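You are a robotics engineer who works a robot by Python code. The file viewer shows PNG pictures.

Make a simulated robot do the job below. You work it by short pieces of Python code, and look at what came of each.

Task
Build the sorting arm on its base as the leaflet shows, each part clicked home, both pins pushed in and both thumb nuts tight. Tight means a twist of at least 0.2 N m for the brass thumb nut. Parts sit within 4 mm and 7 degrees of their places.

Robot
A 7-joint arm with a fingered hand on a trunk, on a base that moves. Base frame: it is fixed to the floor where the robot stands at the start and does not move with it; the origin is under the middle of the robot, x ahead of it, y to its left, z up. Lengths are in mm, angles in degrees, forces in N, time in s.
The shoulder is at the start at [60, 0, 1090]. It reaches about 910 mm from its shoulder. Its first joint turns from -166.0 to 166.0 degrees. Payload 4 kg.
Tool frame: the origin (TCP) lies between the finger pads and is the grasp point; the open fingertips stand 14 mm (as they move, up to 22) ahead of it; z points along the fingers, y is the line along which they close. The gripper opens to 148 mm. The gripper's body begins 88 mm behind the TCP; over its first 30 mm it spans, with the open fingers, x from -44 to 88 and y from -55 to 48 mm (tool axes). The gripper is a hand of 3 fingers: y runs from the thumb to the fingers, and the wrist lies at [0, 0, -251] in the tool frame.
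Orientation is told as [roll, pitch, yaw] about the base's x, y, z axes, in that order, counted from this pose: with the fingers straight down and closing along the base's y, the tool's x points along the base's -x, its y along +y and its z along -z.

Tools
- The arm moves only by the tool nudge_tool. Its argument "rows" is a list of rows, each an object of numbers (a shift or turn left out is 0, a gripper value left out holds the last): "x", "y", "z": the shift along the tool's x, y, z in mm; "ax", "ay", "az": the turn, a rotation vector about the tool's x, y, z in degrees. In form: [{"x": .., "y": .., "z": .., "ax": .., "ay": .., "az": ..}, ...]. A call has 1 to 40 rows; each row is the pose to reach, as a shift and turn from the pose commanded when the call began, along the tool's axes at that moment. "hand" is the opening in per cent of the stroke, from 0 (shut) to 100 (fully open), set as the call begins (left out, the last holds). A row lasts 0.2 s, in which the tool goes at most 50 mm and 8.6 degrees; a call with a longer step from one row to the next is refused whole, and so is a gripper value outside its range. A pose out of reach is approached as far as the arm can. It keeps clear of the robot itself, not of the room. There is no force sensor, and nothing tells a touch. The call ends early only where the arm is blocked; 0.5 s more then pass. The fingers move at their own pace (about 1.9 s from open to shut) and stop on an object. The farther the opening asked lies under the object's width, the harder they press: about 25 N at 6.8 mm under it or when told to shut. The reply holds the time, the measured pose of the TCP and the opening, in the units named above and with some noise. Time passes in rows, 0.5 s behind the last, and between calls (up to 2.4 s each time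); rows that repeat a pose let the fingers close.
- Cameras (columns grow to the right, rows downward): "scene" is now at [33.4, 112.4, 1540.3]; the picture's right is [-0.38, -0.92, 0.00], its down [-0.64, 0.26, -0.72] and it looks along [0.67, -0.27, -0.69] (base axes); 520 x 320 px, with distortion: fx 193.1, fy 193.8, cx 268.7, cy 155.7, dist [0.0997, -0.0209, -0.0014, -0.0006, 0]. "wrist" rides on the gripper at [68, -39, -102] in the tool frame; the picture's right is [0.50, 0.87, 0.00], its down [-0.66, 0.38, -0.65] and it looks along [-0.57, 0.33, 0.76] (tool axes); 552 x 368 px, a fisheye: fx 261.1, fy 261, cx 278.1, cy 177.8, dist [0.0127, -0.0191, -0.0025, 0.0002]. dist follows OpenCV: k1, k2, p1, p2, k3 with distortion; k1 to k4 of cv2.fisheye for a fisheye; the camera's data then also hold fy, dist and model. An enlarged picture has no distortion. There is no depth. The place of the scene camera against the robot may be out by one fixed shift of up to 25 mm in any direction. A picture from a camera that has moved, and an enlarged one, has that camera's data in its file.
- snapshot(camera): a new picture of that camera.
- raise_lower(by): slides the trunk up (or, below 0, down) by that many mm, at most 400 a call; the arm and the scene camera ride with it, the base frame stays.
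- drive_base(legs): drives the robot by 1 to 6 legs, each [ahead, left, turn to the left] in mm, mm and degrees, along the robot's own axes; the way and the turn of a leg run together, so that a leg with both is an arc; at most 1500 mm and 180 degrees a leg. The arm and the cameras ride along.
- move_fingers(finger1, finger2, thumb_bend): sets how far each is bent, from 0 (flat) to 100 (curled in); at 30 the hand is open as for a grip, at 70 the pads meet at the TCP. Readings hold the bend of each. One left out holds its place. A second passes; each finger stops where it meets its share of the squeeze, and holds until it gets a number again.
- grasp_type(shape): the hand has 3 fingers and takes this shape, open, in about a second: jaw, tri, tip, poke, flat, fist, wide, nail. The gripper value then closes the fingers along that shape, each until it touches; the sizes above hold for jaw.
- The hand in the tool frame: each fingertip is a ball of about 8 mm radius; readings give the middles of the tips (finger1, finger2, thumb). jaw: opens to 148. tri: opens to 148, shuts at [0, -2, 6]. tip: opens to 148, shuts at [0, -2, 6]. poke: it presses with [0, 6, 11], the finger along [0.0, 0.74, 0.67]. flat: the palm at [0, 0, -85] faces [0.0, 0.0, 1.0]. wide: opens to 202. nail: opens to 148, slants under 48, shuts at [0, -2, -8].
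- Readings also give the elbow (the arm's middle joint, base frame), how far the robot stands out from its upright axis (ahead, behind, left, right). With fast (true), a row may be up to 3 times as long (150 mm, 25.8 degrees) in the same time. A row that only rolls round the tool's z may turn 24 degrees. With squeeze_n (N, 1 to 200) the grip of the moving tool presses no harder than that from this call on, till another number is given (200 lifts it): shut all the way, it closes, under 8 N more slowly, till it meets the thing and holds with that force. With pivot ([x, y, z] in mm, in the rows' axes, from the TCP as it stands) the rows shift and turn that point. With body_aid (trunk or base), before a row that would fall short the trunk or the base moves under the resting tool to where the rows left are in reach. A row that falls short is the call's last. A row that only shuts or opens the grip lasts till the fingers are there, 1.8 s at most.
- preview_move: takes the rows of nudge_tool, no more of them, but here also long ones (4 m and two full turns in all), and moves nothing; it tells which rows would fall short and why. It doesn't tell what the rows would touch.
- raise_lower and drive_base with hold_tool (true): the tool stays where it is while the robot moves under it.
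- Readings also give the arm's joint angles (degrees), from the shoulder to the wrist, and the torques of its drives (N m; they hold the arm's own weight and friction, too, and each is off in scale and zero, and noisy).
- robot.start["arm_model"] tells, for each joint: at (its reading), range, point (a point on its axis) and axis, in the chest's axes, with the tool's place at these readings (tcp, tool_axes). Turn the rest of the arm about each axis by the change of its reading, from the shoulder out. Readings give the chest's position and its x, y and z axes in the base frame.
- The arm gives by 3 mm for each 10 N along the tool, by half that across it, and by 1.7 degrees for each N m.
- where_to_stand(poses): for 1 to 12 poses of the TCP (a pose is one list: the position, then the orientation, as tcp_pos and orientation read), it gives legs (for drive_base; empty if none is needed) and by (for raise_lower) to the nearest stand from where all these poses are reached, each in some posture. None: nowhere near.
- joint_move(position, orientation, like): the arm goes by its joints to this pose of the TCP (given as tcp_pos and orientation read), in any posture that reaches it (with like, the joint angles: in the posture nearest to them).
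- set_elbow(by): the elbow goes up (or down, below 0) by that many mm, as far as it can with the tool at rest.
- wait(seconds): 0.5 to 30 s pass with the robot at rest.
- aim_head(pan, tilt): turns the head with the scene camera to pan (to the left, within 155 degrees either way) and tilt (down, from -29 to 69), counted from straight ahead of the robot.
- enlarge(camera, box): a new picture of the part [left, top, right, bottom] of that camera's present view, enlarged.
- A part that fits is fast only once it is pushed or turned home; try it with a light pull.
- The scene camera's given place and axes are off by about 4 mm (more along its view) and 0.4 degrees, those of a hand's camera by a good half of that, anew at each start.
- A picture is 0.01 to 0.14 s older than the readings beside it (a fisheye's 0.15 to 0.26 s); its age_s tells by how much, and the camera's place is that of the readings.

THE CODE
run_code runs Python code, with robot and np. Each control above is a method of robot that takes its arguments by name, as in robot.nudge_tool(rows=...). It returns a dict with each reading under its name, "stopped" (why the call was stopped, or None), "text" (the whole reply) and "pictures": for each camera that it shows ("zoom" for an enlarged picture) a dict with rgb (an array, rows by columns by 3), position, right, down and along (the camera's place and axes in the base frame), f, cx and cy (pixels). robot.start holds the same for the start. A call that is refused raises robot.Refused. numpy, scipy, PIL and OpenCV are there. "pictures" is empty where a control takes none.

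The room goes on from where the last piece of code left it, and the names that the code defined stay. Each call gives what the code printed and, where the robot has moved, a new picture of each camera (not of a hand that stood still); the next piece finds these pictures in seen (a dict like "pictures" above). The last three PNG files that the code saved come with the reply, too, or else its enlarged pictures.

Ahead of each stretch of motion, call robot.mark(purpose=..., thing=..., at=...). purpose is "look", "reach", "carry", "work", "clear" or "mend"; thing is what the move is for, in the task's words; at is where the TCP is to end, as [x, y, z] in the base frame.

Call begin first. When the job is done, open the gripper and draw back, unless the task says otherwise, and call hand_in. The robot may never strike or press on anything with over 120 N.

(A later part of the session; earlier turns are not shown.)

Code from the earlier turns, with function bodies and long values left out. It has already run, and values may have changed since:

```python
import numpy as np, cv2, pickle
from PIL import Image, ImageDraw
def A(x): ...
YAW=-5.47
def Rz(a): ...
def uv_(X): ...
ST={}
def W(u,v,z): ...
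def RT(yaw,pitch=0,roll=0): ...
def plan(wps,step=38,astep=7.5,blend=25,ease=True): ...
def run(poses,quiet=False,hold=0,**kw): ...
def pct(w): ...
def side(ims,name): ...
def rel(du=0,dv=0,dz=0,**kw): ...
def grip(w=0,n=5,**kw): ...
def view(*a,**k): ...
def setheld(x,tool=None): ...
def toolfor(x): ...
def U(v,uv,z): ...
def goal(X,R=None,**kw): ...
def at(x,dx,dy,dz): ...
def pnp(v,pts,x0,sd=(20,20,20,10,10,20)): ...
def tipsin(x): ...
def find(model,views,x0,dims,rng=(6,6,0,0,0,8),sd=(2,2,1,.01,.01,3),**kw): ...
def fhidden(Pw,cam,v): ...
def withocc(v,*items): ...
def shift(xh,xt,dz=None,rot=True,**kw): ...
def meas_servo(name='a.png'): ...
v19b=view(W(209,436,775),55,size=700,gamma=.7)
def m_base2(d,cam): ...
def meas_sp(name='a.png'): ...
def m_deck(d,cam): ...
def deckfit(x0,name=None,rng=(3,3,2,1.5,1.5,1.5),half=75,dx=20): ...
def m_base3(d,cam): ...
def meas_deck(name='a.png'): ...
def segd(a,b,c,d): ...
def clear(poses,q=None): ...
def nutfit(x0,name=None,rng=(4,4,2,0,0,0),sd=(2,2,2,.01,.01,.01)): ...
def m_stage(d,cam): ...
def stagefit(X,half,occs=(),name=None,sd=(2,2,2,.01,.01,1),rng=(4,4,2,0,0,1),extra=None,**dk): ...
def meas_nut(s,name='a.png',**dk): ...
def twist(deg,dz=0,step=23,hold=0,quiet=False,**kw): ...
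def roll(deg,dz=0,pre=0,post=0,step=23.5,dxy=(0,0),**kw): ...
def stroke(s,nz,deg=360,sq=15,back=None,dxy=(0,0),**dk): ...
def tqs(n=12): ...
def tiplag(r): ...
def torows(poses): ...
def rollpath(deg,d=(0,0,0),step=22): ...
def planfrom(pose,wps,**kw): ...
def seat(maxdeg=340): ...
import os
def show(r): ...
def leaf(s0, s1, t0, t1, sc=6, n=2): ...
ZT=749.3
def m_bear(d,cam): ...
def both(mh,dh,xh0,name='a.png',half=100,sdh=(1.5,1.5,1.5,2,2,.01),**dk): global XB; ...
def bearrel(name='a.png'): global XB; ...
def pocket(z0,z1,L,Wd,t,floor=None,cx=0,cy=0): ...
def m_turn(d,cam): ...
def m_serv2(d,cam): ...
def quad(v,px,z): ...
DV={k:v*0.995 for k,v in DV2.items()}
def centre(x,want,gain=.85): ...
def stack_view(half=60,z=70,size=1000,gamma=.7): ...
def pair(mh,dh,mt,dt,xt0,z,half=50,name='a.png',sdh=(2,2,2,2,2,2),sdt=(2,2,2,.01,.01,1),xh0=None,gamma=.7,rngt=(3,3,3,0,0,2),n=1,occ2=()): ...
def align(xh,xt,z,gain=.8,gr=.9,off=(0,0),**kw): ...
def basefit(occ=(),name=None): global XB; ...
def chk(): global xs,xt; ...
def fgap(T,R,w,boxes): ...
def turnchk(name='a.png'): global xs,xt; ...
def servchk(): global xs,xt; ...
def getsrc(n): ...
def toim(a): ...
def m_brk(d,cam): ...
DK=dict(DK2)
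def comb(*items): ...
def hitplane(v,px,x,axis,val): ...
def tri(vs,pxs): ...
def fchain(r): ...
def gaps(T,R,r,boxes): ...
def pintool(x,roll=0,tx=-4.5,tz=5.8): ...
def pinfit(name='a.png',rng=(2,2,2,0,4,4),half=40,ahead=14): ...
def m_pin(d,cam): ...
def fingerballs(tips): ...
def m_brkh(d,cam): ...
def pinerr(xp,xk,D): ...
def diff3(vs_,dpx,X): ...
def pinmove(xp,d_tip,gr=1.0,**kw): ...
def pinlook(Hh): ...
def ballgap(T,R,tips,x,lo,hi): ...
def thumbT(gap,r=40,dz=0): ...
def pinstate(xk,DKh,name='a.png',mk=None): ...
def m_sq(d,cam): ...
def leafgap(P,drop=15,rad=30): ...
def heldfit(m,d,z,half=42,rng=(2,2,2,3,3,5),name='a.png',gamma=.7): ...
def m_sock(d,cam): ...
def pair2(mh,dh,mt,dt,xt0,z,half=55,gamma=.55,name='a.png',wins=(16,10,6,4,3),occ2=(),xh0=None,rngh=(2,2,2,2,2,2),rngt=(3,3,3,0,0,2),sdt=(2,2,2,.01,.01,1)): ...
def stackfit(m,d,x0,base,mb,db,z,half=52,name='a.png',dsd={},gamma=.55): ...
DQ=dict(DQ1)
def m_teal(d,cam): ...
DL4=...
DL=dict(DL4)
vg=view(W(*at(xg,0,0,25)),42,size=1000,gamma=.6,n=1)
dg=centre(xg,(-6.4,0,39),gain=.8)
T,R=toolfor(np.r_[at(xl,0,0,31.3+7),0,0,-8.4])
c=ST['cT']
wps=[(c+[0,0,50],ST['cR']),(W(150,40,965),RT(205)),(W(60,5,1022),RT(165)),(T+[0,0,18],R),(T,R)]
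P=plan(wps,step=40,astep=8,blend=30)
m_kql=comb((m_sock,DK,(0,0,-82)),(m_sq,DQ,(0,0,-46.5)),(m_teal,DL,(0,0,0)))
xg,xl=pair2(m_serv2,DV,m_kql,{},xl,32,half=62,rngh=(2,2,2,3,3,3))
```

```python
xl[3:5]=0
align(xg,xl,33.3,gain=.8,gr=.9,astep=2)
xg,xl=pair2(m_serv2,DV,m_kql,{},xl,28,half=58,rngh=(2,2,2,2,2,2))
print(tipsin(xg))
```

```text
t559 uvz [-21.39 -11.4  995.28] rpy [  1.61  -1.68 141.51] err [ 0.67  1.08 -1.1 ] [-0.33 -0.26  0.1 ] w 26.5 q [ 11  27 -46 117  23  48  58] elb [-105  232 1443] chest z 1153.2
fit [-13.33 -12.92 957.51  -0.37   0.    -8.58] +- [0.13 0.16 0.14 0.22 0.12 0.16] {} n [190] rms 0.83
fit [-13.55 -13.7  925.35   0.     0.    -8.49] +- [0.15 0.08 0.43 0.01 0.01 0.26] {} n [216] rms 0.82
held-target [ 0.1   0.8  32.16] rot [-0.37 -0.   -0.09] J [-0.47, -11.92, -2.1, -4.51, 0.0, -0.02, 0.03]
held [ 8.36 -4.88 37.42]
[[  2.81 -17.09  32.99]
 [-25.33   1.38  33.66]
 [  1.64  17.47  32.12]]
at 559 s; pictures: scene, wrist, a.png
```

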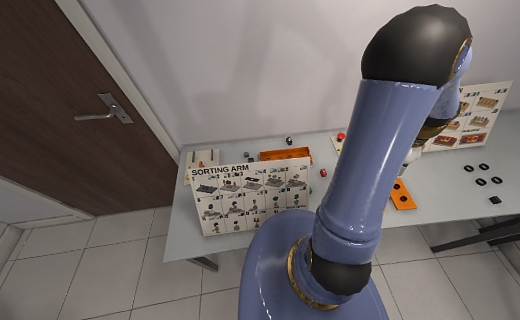

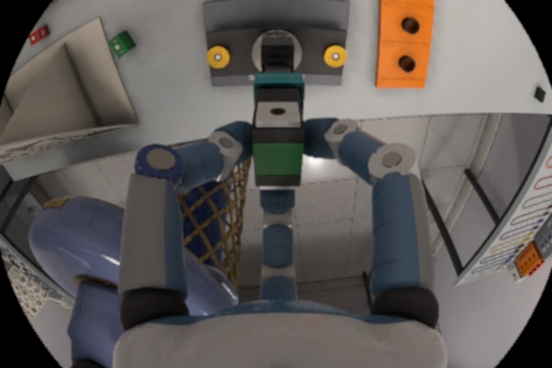

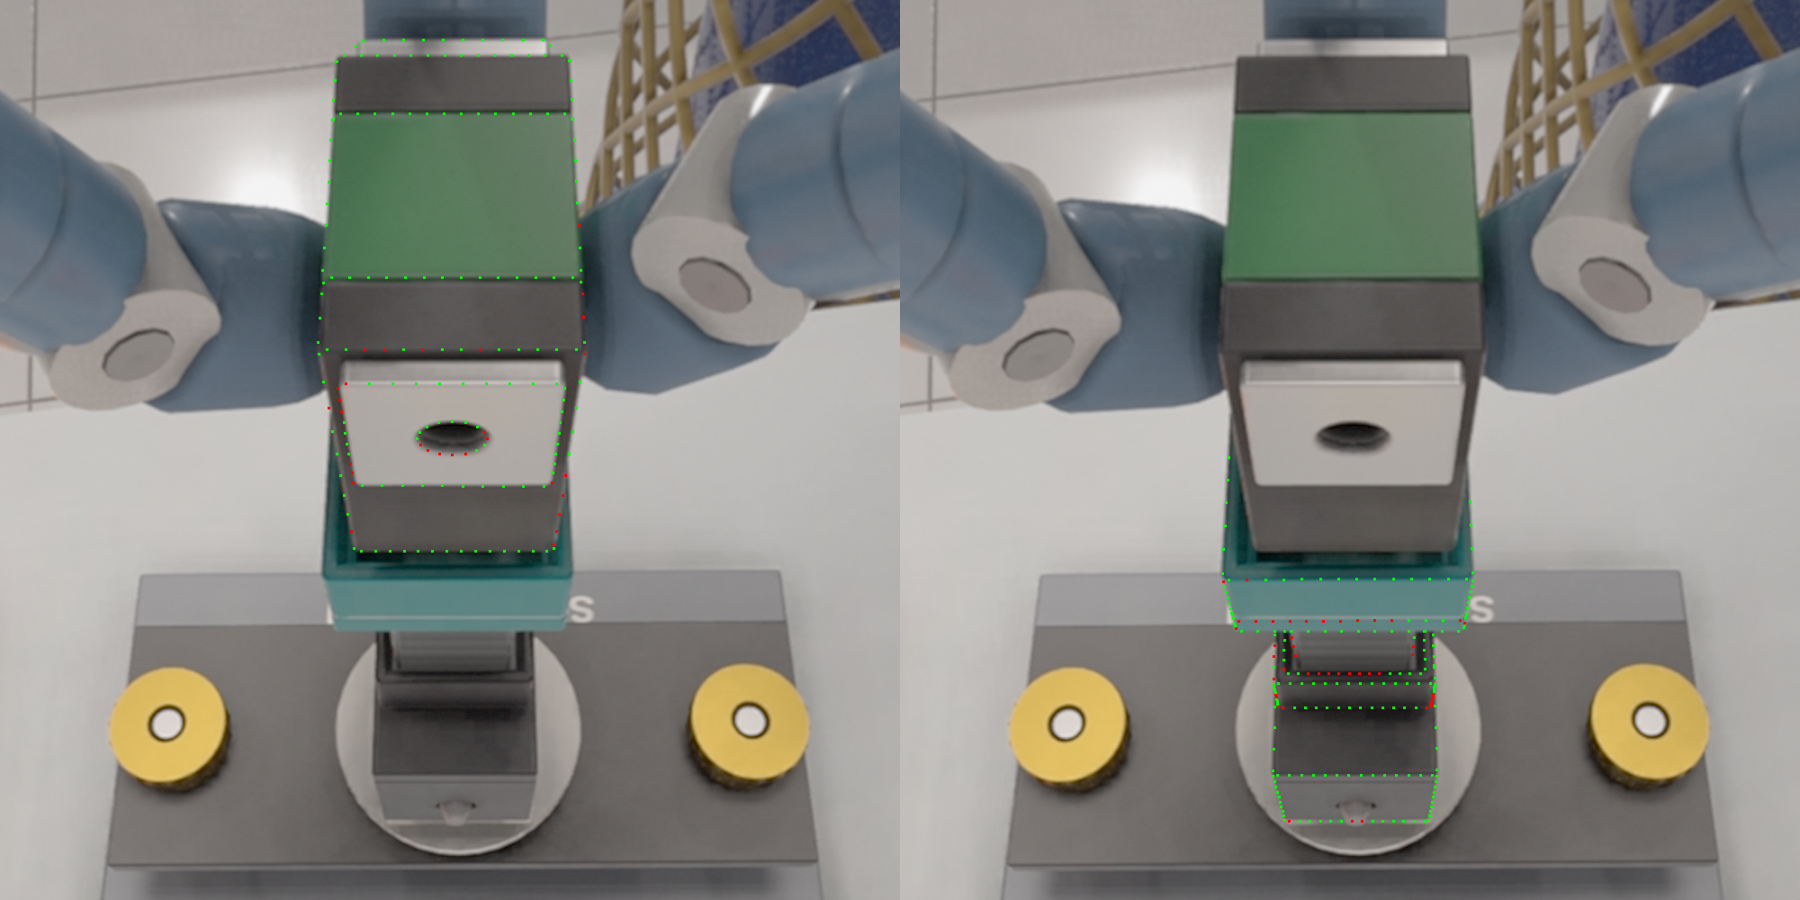

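```python
BX=Rz(YAW)@Rz(xl[5])
c=ST['cT'];R=ST['cR']
run([(c+BX@A([0,-.8,-dz]),R) for dz in (0,1.5,3.5,6)],hold=2)
xg,xl=pair2(m_serv2,DV,m_kql,{},xl,28,half=58,rngh=(2,2,2,2,2,2))
```

```text
t560 uvz [-22.13 -12.34 990.62] rpy [  1.57  -1.83 141.52] err [0.05 0.93 0.24] [-0.2  -0.17  0.09] w 26.9 q [ 12  27 -46 117  24  47  57] elb [-101  229 1439] chest z 1153.2
fit [-14.43 -13.26 952.46  -0.15  -0.35  -9.47] +- [0.22 0.17 0.18 0.24 0.18 0.17] {} n [175] rms 0.75
fit [-13.81 -13.15 924.79   0.     0.    -8.41] +- [0.16 0.09 0.46 0.01 0.01 0.27] {} n [216] rms 0.91
held-target [-0.6  -0.2  27.67] rot [-0.15 -0.35 -1.06] J [-0.37, -11.52, -2.2, -4.64, 0.03, -0.04, 0.03]
held [ 7.81 -5.11 37.81]
at 560 s; pictures: scene, wrist, a.png
```

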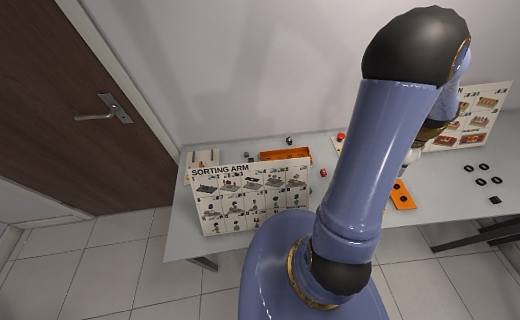

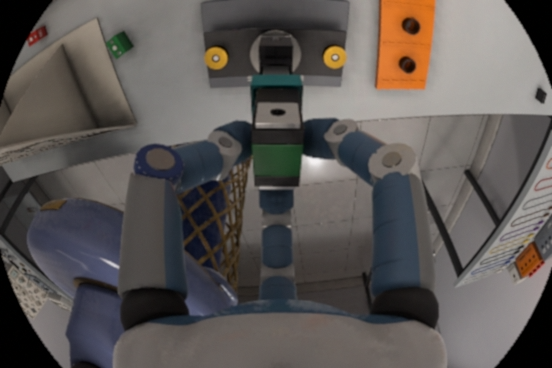

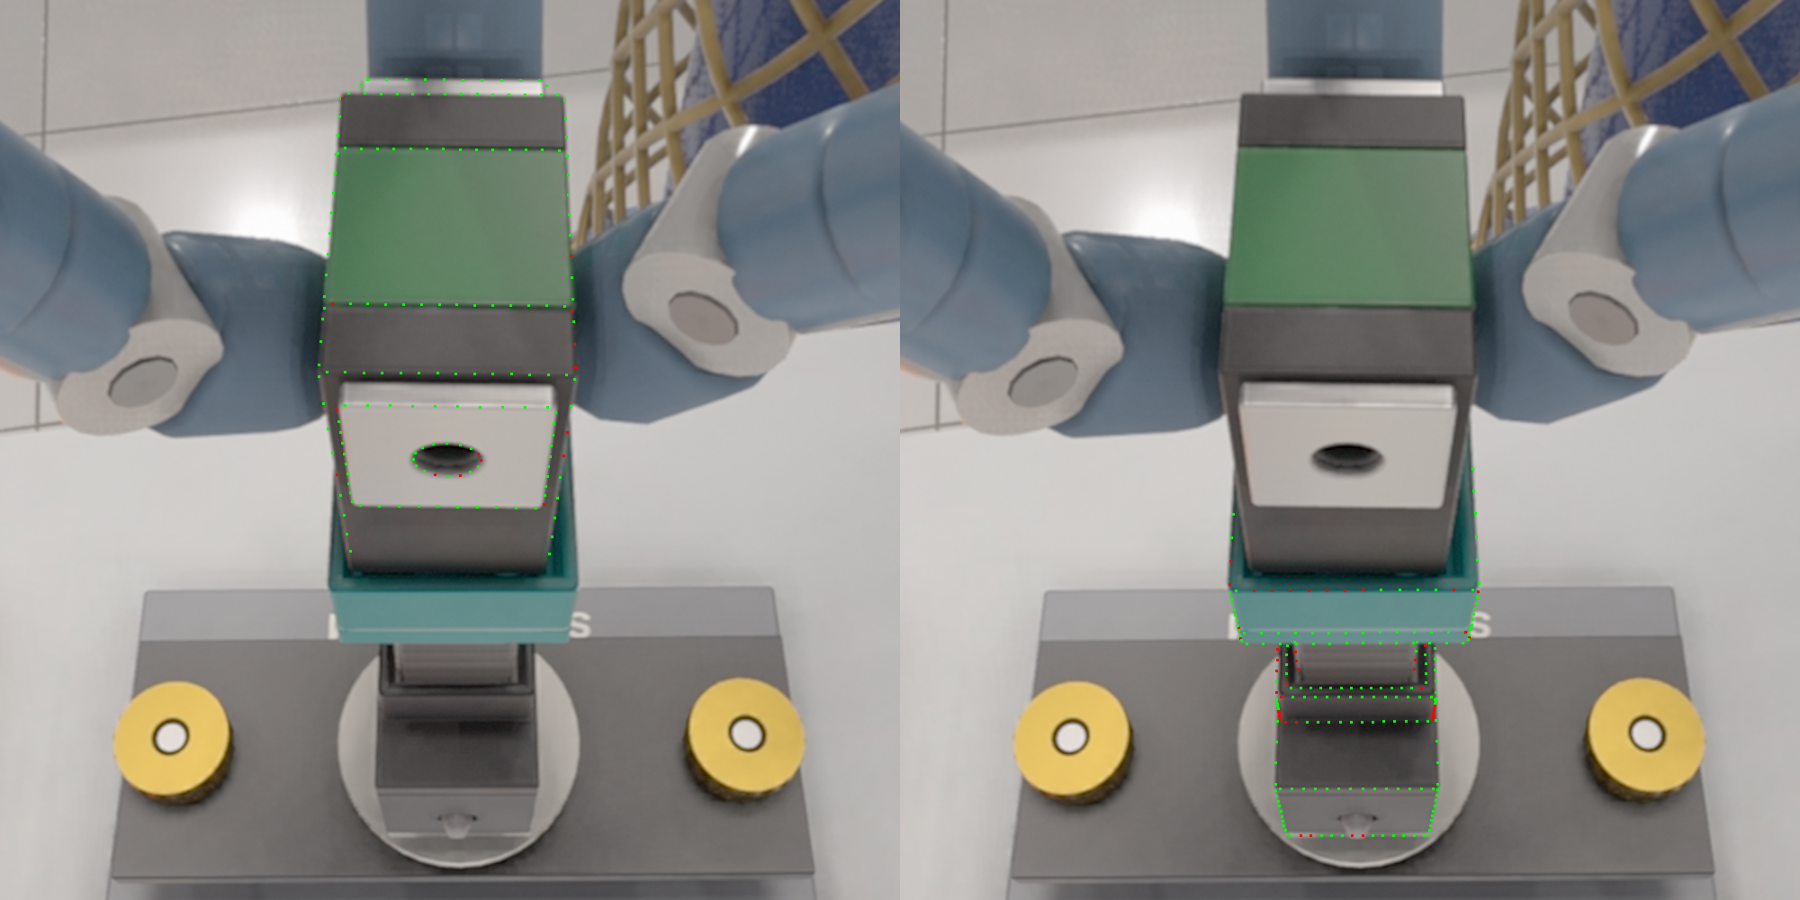

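```python
robot.mark(purpose='work',thing='green elbow servo',at=list(ST['T']-[0,0,10]))
c=ST['cT'];R=ST['cR']
run([(c+BX@A([.3,0,-dz]),R) for dz in (3,6,8.5,10.5,12.5,14.5,16)],hold=2)
xg,xl,_=stackfit(m_serv2,DV,np.r_[at(xl,0,0,17.5),0,0,xl[5]],xl,m_kql,{},25,half=58)
print(tipsin(xg))
```

```text
t562 uvz [-20.99 -12.4  977.36] rpy [  1.45  -1.69 141.47] err [0.89 0.92 2.98] [-0.2  -0.36  0.05] w 27.3 q [ 13  29 -44 117  25  46  56] elb [ -96  224 1432] chest z 1153.3
fit [-12.   -13.51 923.89   0.     0.    -8.56] +- [0.16 0.09 0.45 0.01 0.01 0.3 ] {} n [221] rms 1.02
fit [-12.86 -13.66 940.43   0.06  -0.46  -9.1 ] +- [0.21 0.22 0.18 0.3  0.19 0.18] {} n [168] rms 0.85
upper-lower [-0.82 -0.27 16.54] J [-0.4, -9.15, -1.02, -2.84, 0.13, -0.24, 0.01]
[[  3.13 -17.05  32.26]
 [-25.97   1.19  32.71]
 [  1.67  17.49  31.18]]
at 562 s; pictures: scene, wrist, a.png
```

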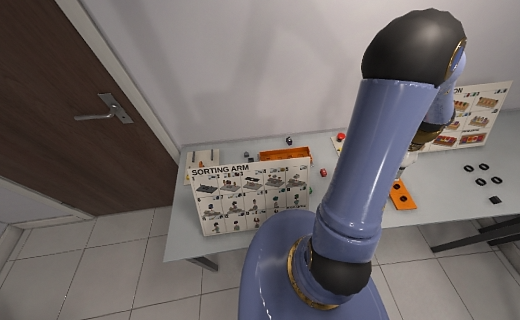

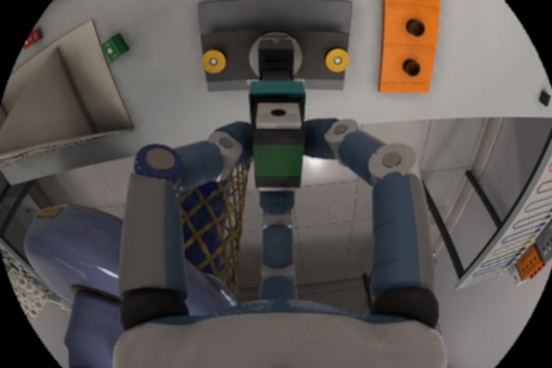

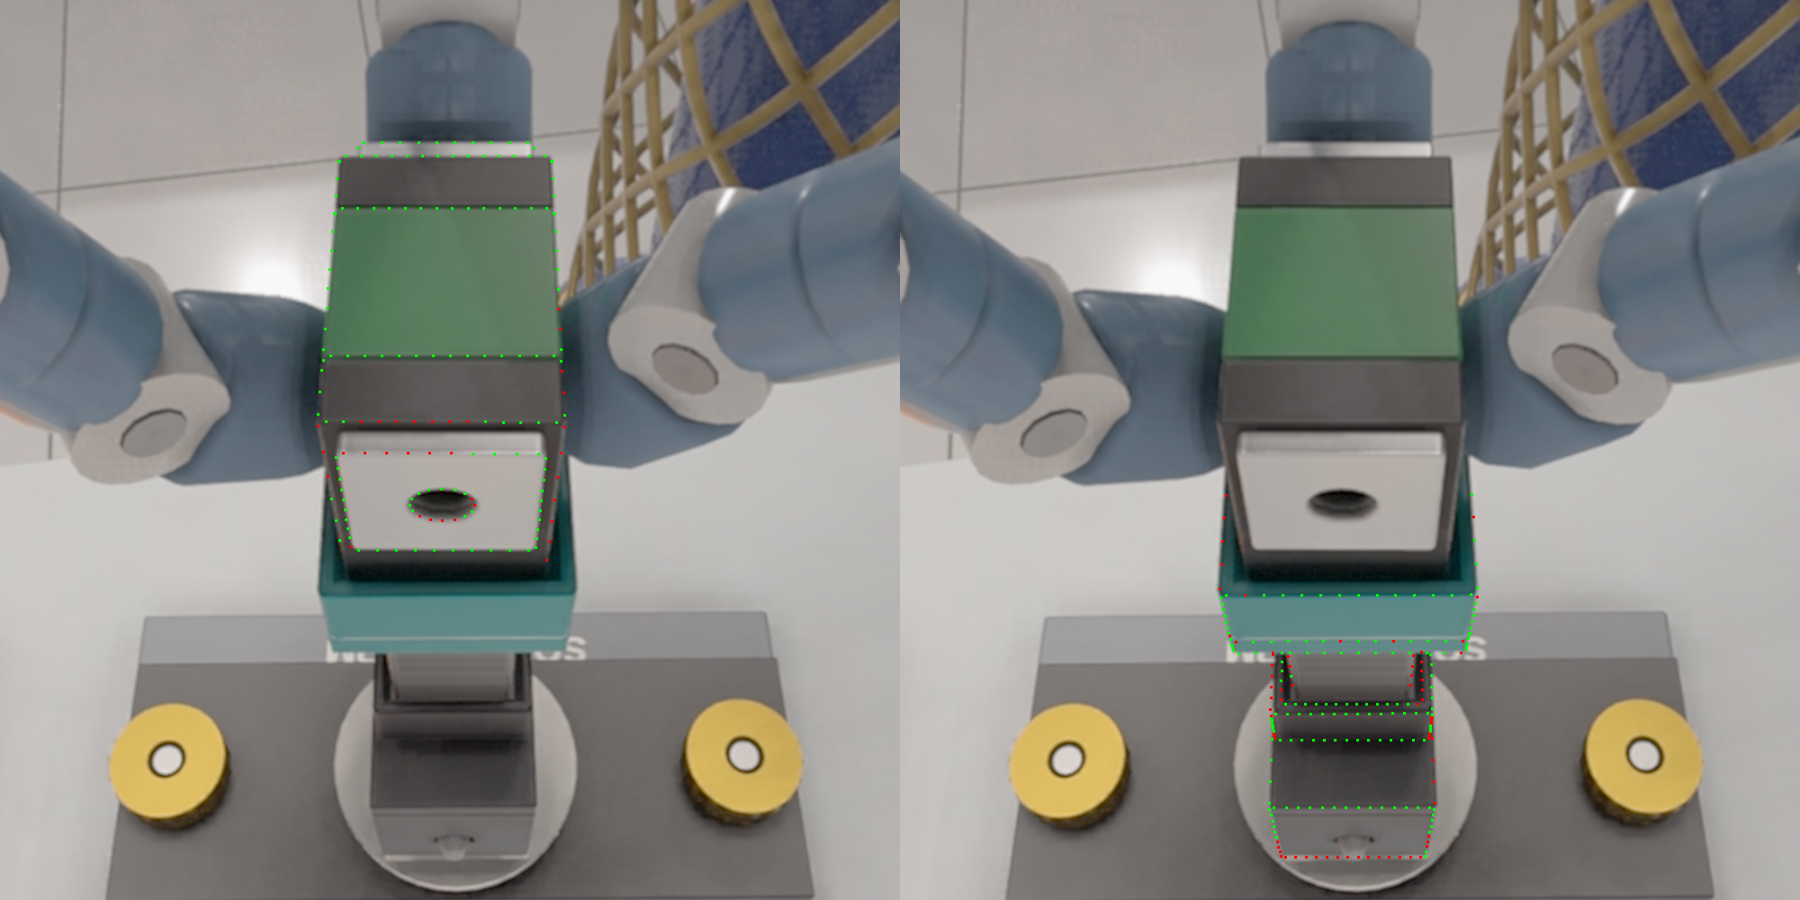

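```python
rel(0,0,-3,step=1.6,hold=1);print(ST['r']['joint torques'])
rel(0,0,9.3,step=3.2,hold=2)
xg,xl,_=stackfit(m_serv2,DV,xg,xl,m_kql,{},25,half=58)
print(tipsin(xg));Image.new('RGB',(8,8)).save('a.png')
```

```text
t563 uvz [-21.18 -12.23 978.  ] rpy [  1.5   -1.53 141.52] err [0.7  1.08 6.62] [-0.34 -0.45  0.1 ] w 27.4 q [ 13  29 -44 117  25  45  56] elb [ -94  226 1433] chest z 1151.7
[-0.51, -7.03, 0.05, -1.18, 0.4, -0.49, 0.0]
t565 uvz [-19.92 -12.87 978.34] rpy [  1.6   -1.74 141.58] err [ 1.96  0.44 -2.34] [-0.28 -0.22  0.16] w 26.0 q [ 13  29 -45 117  25  46  56] elb [ -95  225 1433] chest z 1152.0
fit [-11.46 -14.25 924.01   0.01   0.    -8.57] +- [0.14 0.08 0.38 0.01 0.01 0.25] {} n [219] rms 0.83
fit [-12.2  -14.26 940.3   -0.01   0.01  -9.23] +- [0.21 0.21 0.17 0.29 0.19 0.17] {} n [167] rms 0.83
upper-lower [-0.73 -0.12 16.28] J [-0.71, -13.81, -2.14, -6.59, 0.43, -0.42, 0.03]
[[  1.75 -16.84  33.01]
 [-25.3    1.14  34.12]
 [  1.89  17.09  32.49]]
at 565 s; pictures: scene, wrist, a.png
```

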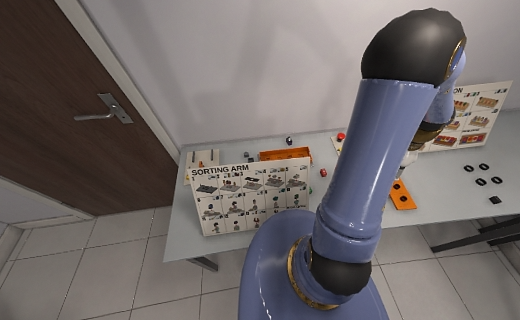

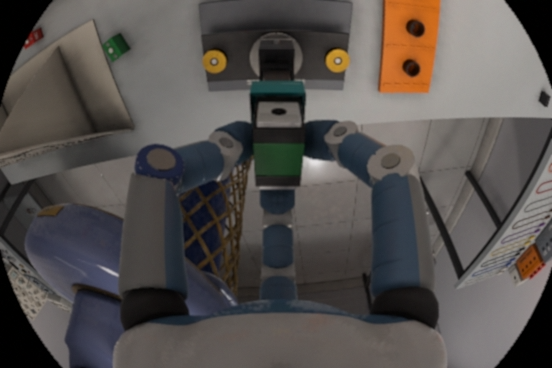

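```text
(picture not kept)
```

```python
Image.fromarray(v19b['rgb']).save('b.png')
try:
    side([leaf(.02,.23,.68,.99,7),leaf(.21,.42,.68,.99,7),leaf(.40,.61,.68,.99,7)],'a.png')
except Exception as e: print(e)
```

```text
at 565 s; pictures: b.png, a.png
```

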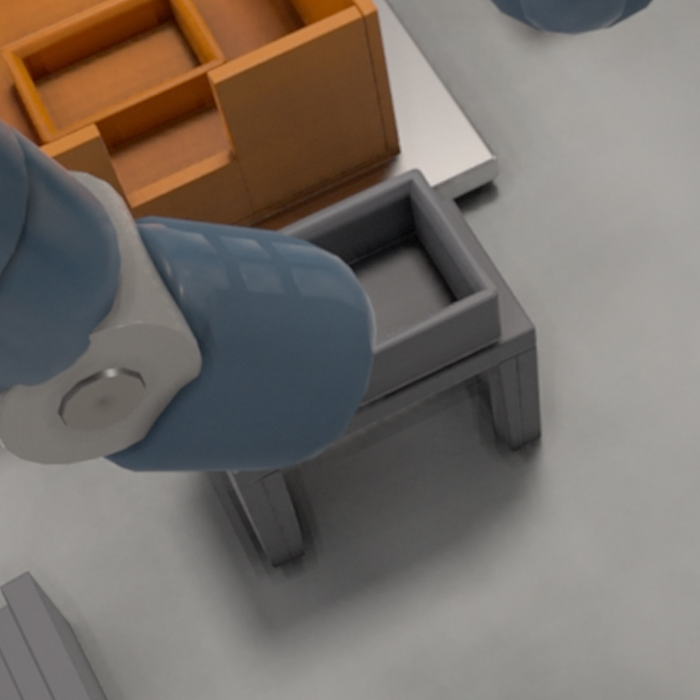

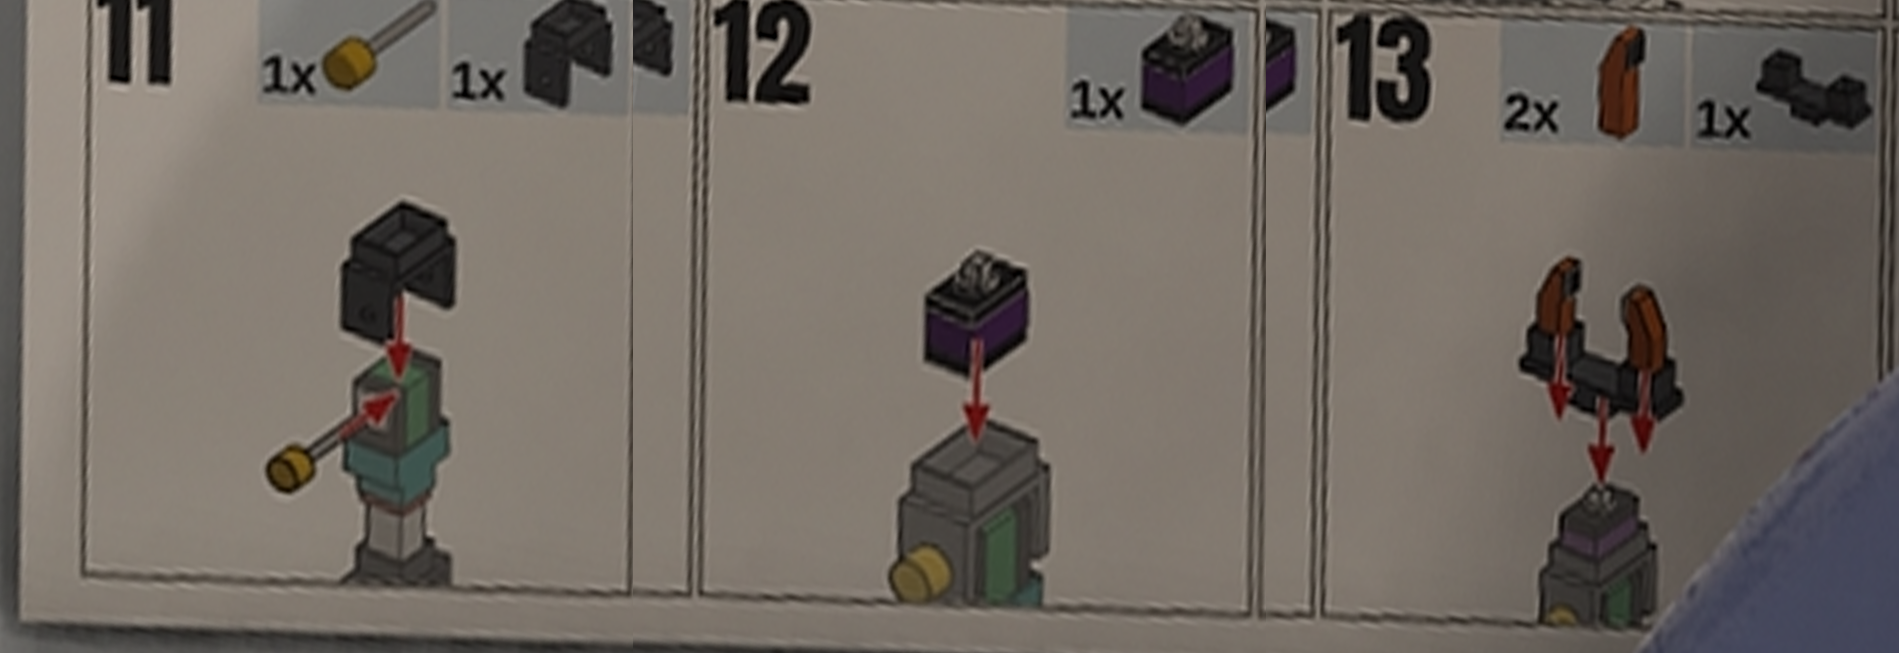

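```python
D2=dict(DK,SL=42,SW=26,hs=11,ts=1.6,zh=13.37,rh=3.42)
xd,D2a=find(m_sock,[v19b],[209,436,ZT,0,0,0],D2,rng=(6,6,0,0,0,10),sd=(3,3,1,.01,.01,3),dsd=dict(SL=3,SW=2,hs=2),name='a.png',wins=(14,9,6,4,3))
print(U(v19b,(378,8),793),U(v19b,(210,72),793))
```

```text
fit [210.35 439.6  750.89   0.    -0.    -0.51] +- [0.13 0.29 0.52 0.01 0.01 0.29] {'SL': 39.35, 'SW': 26.07, 'hs': 12.55} n [198] rms 0.63
[179.37 389.72 793.  ] [209.28 387.21 793.  ]
at 565 s; pictures: a.png
```

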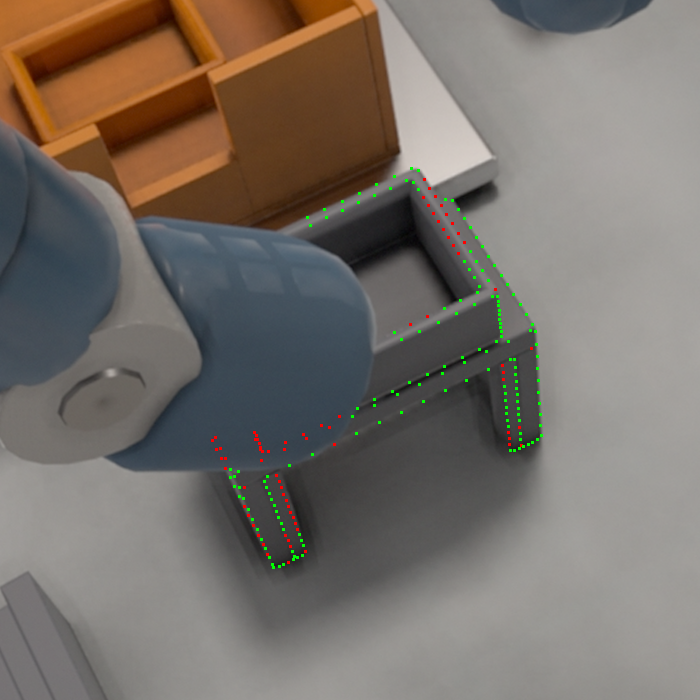

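```python
D2=dict(D2a);xd=A([211.5,442,ZT,0,0,-.5])
robot.mark(purpose='clear',thing='green elbow servo',at=list(ST['T']+[0,0,35]))
c=ST['cT'].copy()
run([(c+[0,0,-2.5],ST['cR'])],quiet=True)
run([(c+[0,0,-2.5],ST['cR'])]*3,hand=pct(50))
print(ST['r']['fingertips'])
xg,xl,_=stackfit(m_serv2,DV,xg,xl,m_kql,{},25,half=58,name='d.png');os.remove('d.png')
Td=W(*at(xd,-4.5,0,48.5));Rd=RT(269.5)
robot.mark(purpose='reach',thing='dark bracket',at=list(Td))
c=ST['cT'];wps=[(c+[0,0,34],ST['cR']),(W(70,20,1015),RT(165)),(W(190,170,960),RT(212)),(W(222,360,890),RT(258)),(Td+[0,0,42],Rd)]
P=plan(wps,step=42,astep=8,blend=35);clear(P);print(leafgap(P))
run(P[:3],quiet=True);run(P[3:],hand=pct(44),hold=2)
vd=view(W(*at(xd,0,0,28)),45,size=1000,gamma=.6,n=1)
xd,D2b=find(m_sock,[vd],xd,D2,rng=(5,5,2,0,0,3),sd=(3,3,3,.01,.01,3),dsd=dict(SL=1,SW=1,hs=1,ts=.3),name='a.png')
```

```text
t567 uvz [-18.72 -11.2  977.88] rpy [  1.59  -1.7  141.59] err [ 3.17  2.11 -0.3 ] [-0.3  -0.26  0.17] w 50.6 q [ 13  29 -44 117  25  46  56] elb [ -94  222 1438] chest z 1152.0
[[28.1, 18.3, 6.3], [-28.6, 16.3, 6.0], [-0.1, -34.2, 6.6]]
fit [-11.9  -12.84 924.97   0.01   0.    -8.4 ] +- [0.14 0.07 0.38 0.01 0.01 0.2 ] {} n [227] rms 0.87
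fit [-12.86 -12.91 941.29  -0.22  -0.38  -9.03] +- [0.21 0.21 0.17 0.29 0.19 0.18] {} n [163] rms 0.78
upper-lower [-0.93 -0.21 16.32] J [-0.26, -12.05, -2.19, -4.4, 0.0, 0.02, 0.0]
gaps {'fore': 111, 'upper': 243, 'hand': 91, 'fing': 73, 'cam': 80} q end [-22.  51.  -5.  94.   7.  35.  13.]
116
t572 uvz [209.32 442.27 838.61] rpy [  0.04  -0.24 -90.59] err [ 2.32  0.24 -1.19] [-0.24 -0.03 -0.09] w 44.1 q [-22  51  -6  94   8  35  12] elb [  -2  393 1334] chest z 1151.6
fit [209.29 439.15 750.62   0.    -0.    -0.69] +- [0.06 0.1  0.24 0.01 0.01 0.11] {'SL': 39.62, 'SW': 26.24, 'hs': 11.98, 'ts': 1.76} n [279] rms 0.68
at 572 s; pictures: scene, wrist, a.png
```

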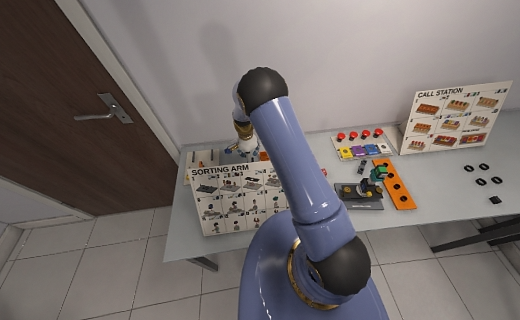

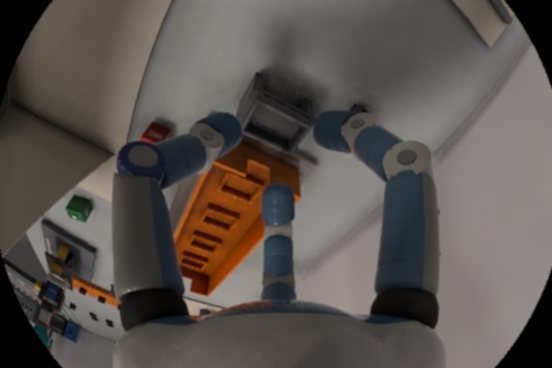

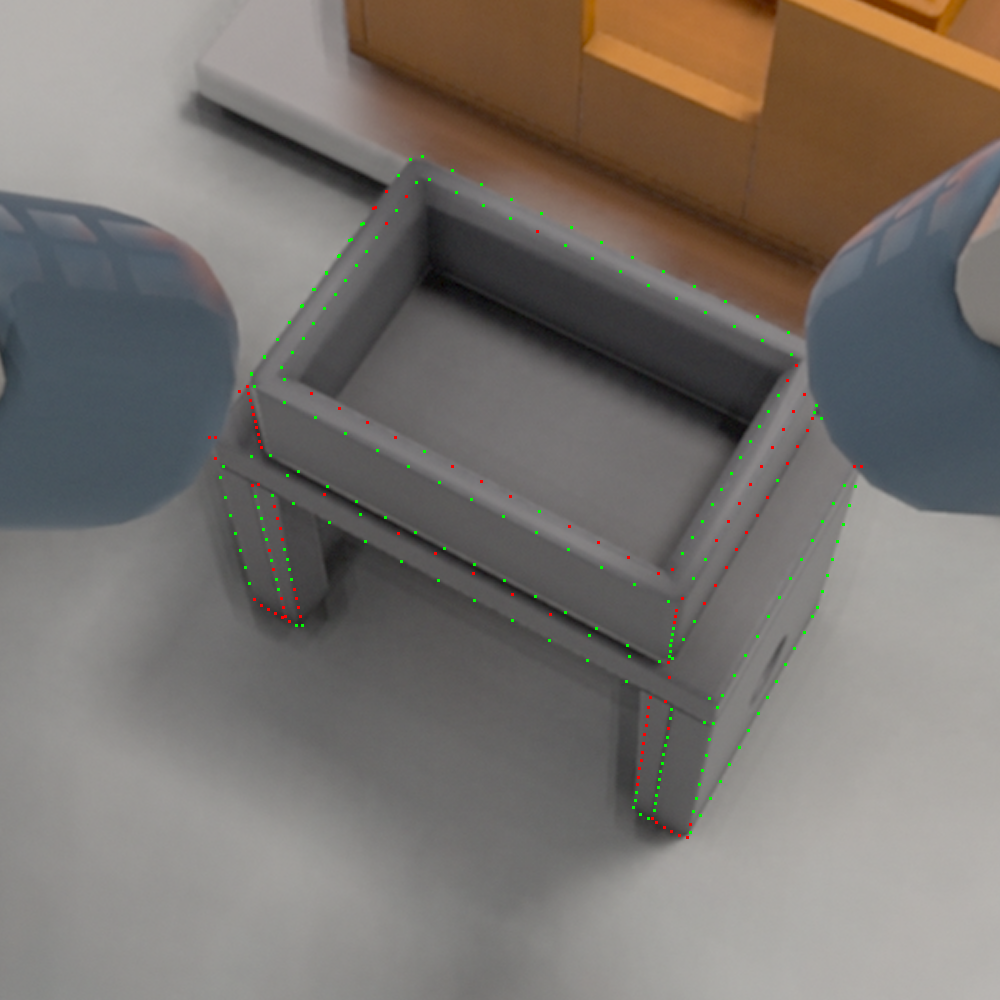

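```python
D2=dict(D2b)
goal(at(xd,-7.9,0,40.3),RT(269.4),step=20,hold=2,hand=pct(40))
vd=view(W(*at(xd,0,0,28)),42,size=1000,gamma=.6,n=2)
xd,D2c=find(m_sock,[vd],xd,D2,rng=(3,3,3,0,0,2),sd=(3,3,3,.01,.01,3),dsd=dict(SL=.5,SW=.5,hs=.5,ts=.3),name='a.png')
print(tipsin(xd));dg=centre(xd,(-7.9,0,40),gain=.8);print(dg)
```

```text
t574 uvz [200.34 439.31 791.34] rpy [ -0.03  -0.22 -90.68] err [ 1.28  0.3  -0.77] [-0.22  0.03 -0.08] w 40.3 q [-22  57  -5  94   8  30  12] elb [  14  396 1304] chest z 1151.5
fit [208.47 438.89 749.09  -0.    -0.     0.37] +- [0.09 0.15 0.28 0.01 0.01 0.1 ] {'SL': 39.97, 'SW': 26.35, 'hs': 12.14, 'ts': 1.78} n [254] rms 0.71
[[  5.82  24.5   35.95]
 [  5.13 -24.29  36.23]
 [-35.92   1.06  36.26]]
tcp in part [-8.12  0.48 42.25]
[ 0.18 -0.38 -2.25]
at 574 s; pictures: scene, wrist, a.png
```

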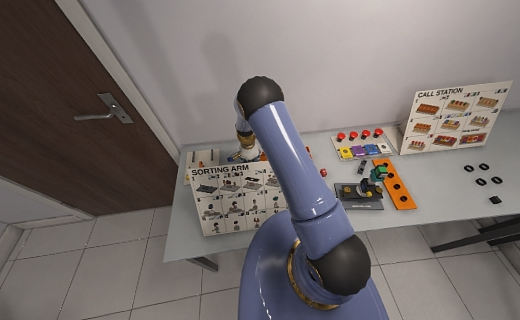

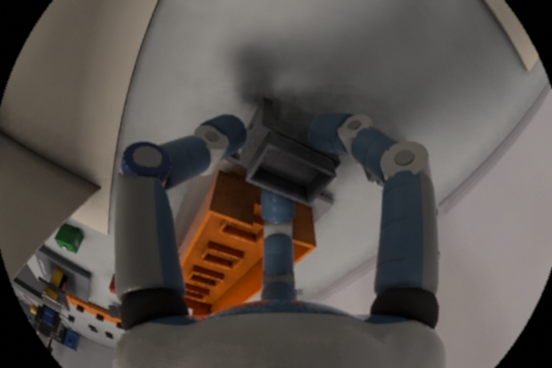

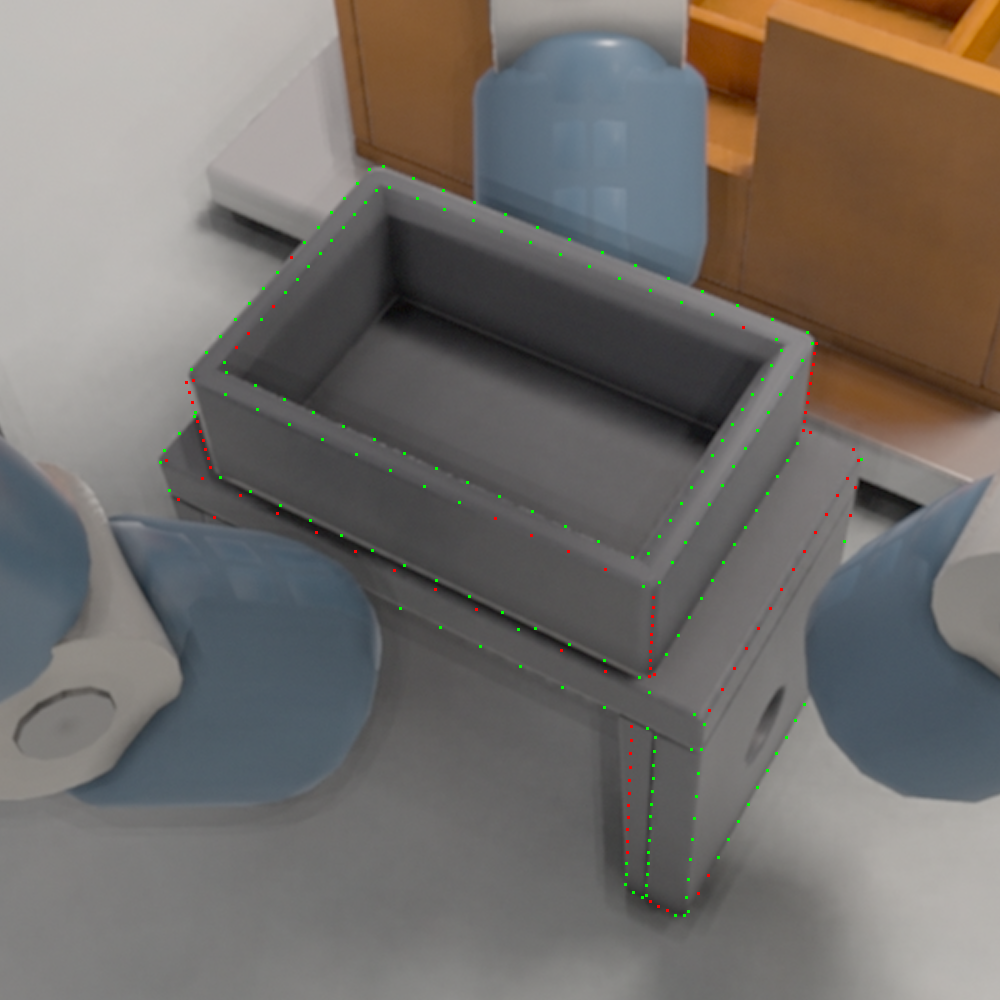

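```python
D2=dict(D2c)
rel(*dg)
grip(21,n=4,squeeze_n=13)
setheld(xd)
xd1=heldfit(m_sock,D2,28,rng=(2,2,3,4,4,4),gamma=.6)
```

```text
t574 uvz [200.99 440.26 789.92] rpy [ -0.04  -0.21 -90.56] err [1.74 1.63 0.06] [-0.21  0.05  0.04] w 40.3 q [-22  57  -5  94   8  30  12] elb [  15  398 1305] chest z 1151.5
t576 uvz [201.03 440.26 789.94] rpy [ -0.02  -0.21 -90.56] err [1.79 1.63 0.08] [-0.21  0.02  0.04] w 32.8 q [-22  57  -5  94   8  30  12] elb [  15  398 1305] chest z 1151.5
   tips [[19.3, 10.1, 5.1], [-19.6, 11.1, 5.2], [-0.5, -20.6, 4.3]] [63.0, 63.0, 62.0]
held [-1.15  7.46 40.85]
fit [209.89 440.74 751.38  -0.25   0.11  -0.08] +- [0.09 0.19 0.14 0.19 0.11 0.15] {} n [213] rms 0.71
[[1.3, 18.6, 33.5], [2.0, -20.4, 33.3], [-29.5, -1.0, 34.2]] [[19.3, 10.1, 5.1], [-19.6, 11.1, 5.2], [-0.5, -20.6, 4.3]]
held [ 0.71  8.87 38.55]
at 576 s; pictures: scene, wrist, a.png
```

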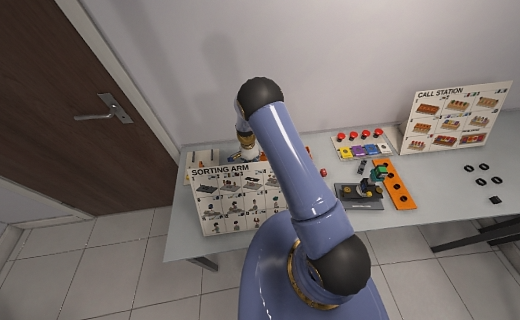

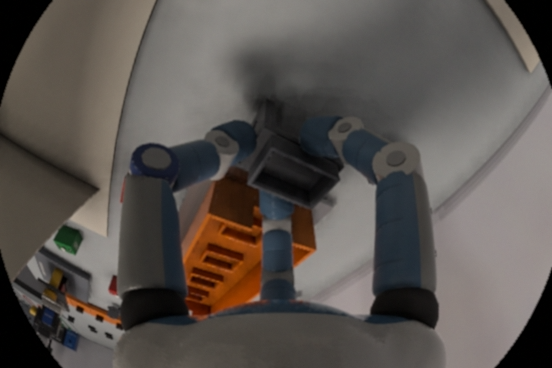

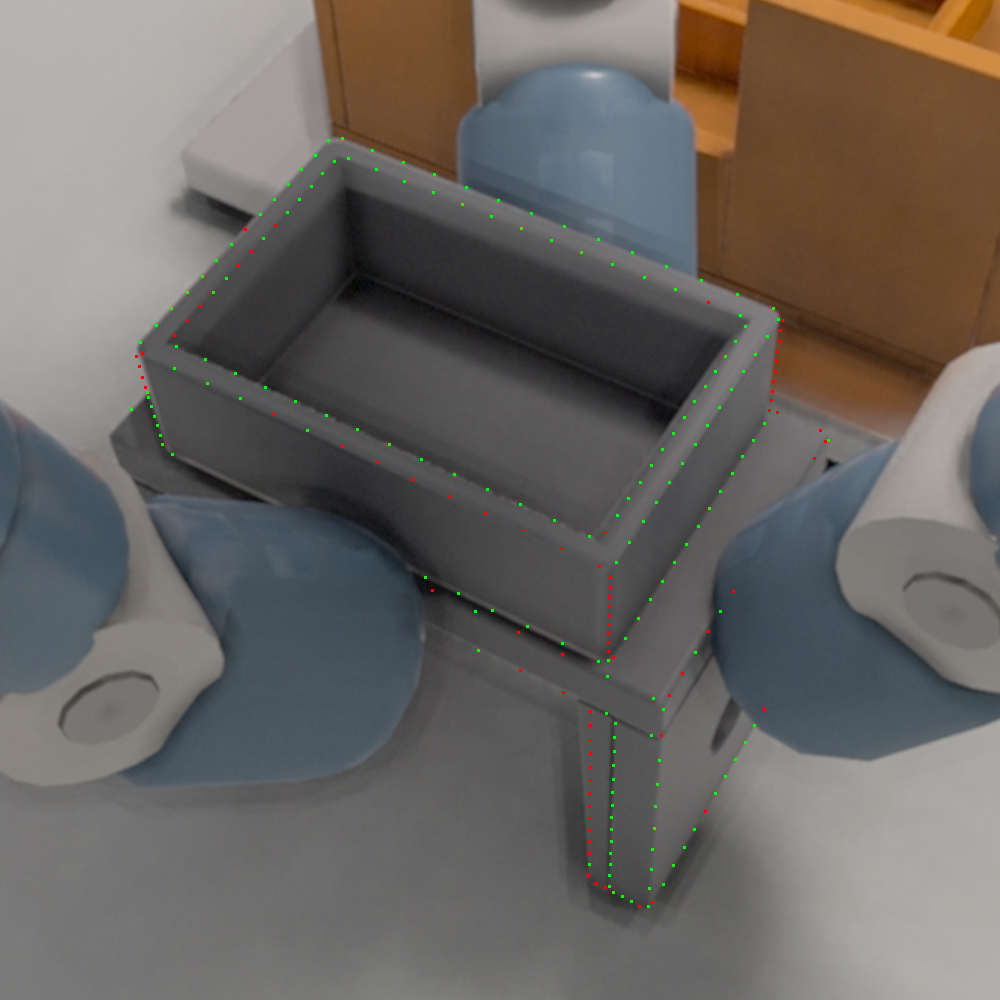

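```python
xg=np.r_[at(xl,0,0,16.8),0,0,-8.7];xg[:2]=[-13.3,-13.0]
T,R=toolfor(np.r_[at(xg,0,0,51),0,0,xg[5]]);print(uv_(T))
robot.mark(purpose='carry',thing='dark bracket',at=list(T-[0,0,30]))
c=ST['cT']
wps=[(c+[0,0,65],ST['cR']),(W(225,350,915),RT(268)),(W(200,160,995),RT(265)),(W(85,15,1052),R),(T+[0,0,16],R),(T,R)]
P=plan(wps,step=42,astep=8,blend=30);clear(P);print(leafgap(P,40,35))
run(P,hold=2)
m_top=comb((m_sock,DK,(0,0,-98.8)),(m_sq,DQ,(0,0,-63.3)),(m_teal,DL,(0,0,-16.8)),(m_serv2,DV,(0,0,0)))
xd,xg=pair2(m_sock,D2,m_top,{},xg,42,half=62,rngh=(2,2,2,3,3,3))
print(tipsin(xd))
```

```text
[ -22.23  -12.3  1031.31]
gaps {'fore': 87, 'upper': 230, 'hand': 86, 'fing': 83, 'cam': 68} q end [ 34.  16. -20. 116.   7.  49. -48.]
117
t580 uvz [ -22.32   -8.99 1029.89] rpy [  0.3    0.27 -99.31] err [-0.09  3.31 -1.42] [ 0.19 -0.25 -0.13] w 31.4 q [ 35  16 -18 116   7  49 -48] elb [-173  209 1468] chest z 1151.6
fit [-12.48  -9.65 991.03   0.74   2.06  -9.25] +- [0.1  0.21 0.19 0.19 0.14 0.21] {} n [181] rms 0.72
fit [-16.77 -11.86 939.53  -0.     0.    -8.57] +- [0.08 0.14 0.5  0.01 0.01 0.15] {} n [462] rms 0.82
held-target [ 3.91  2.83 51.5 ] rot [ 0.74  2.06 -0.68] J [-0.63, -10.88, -0.13, -5.41, -0.06, 0.07, 0.05]
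held [ 0.76  9.62 38.91]
[[  0.44  17.81  33.82]
 [  0.61 -20.49  34.12]
 [-31.51  -0.67  34.1 ]]
at 580 s; pictures: scene, wrist, a.png
```

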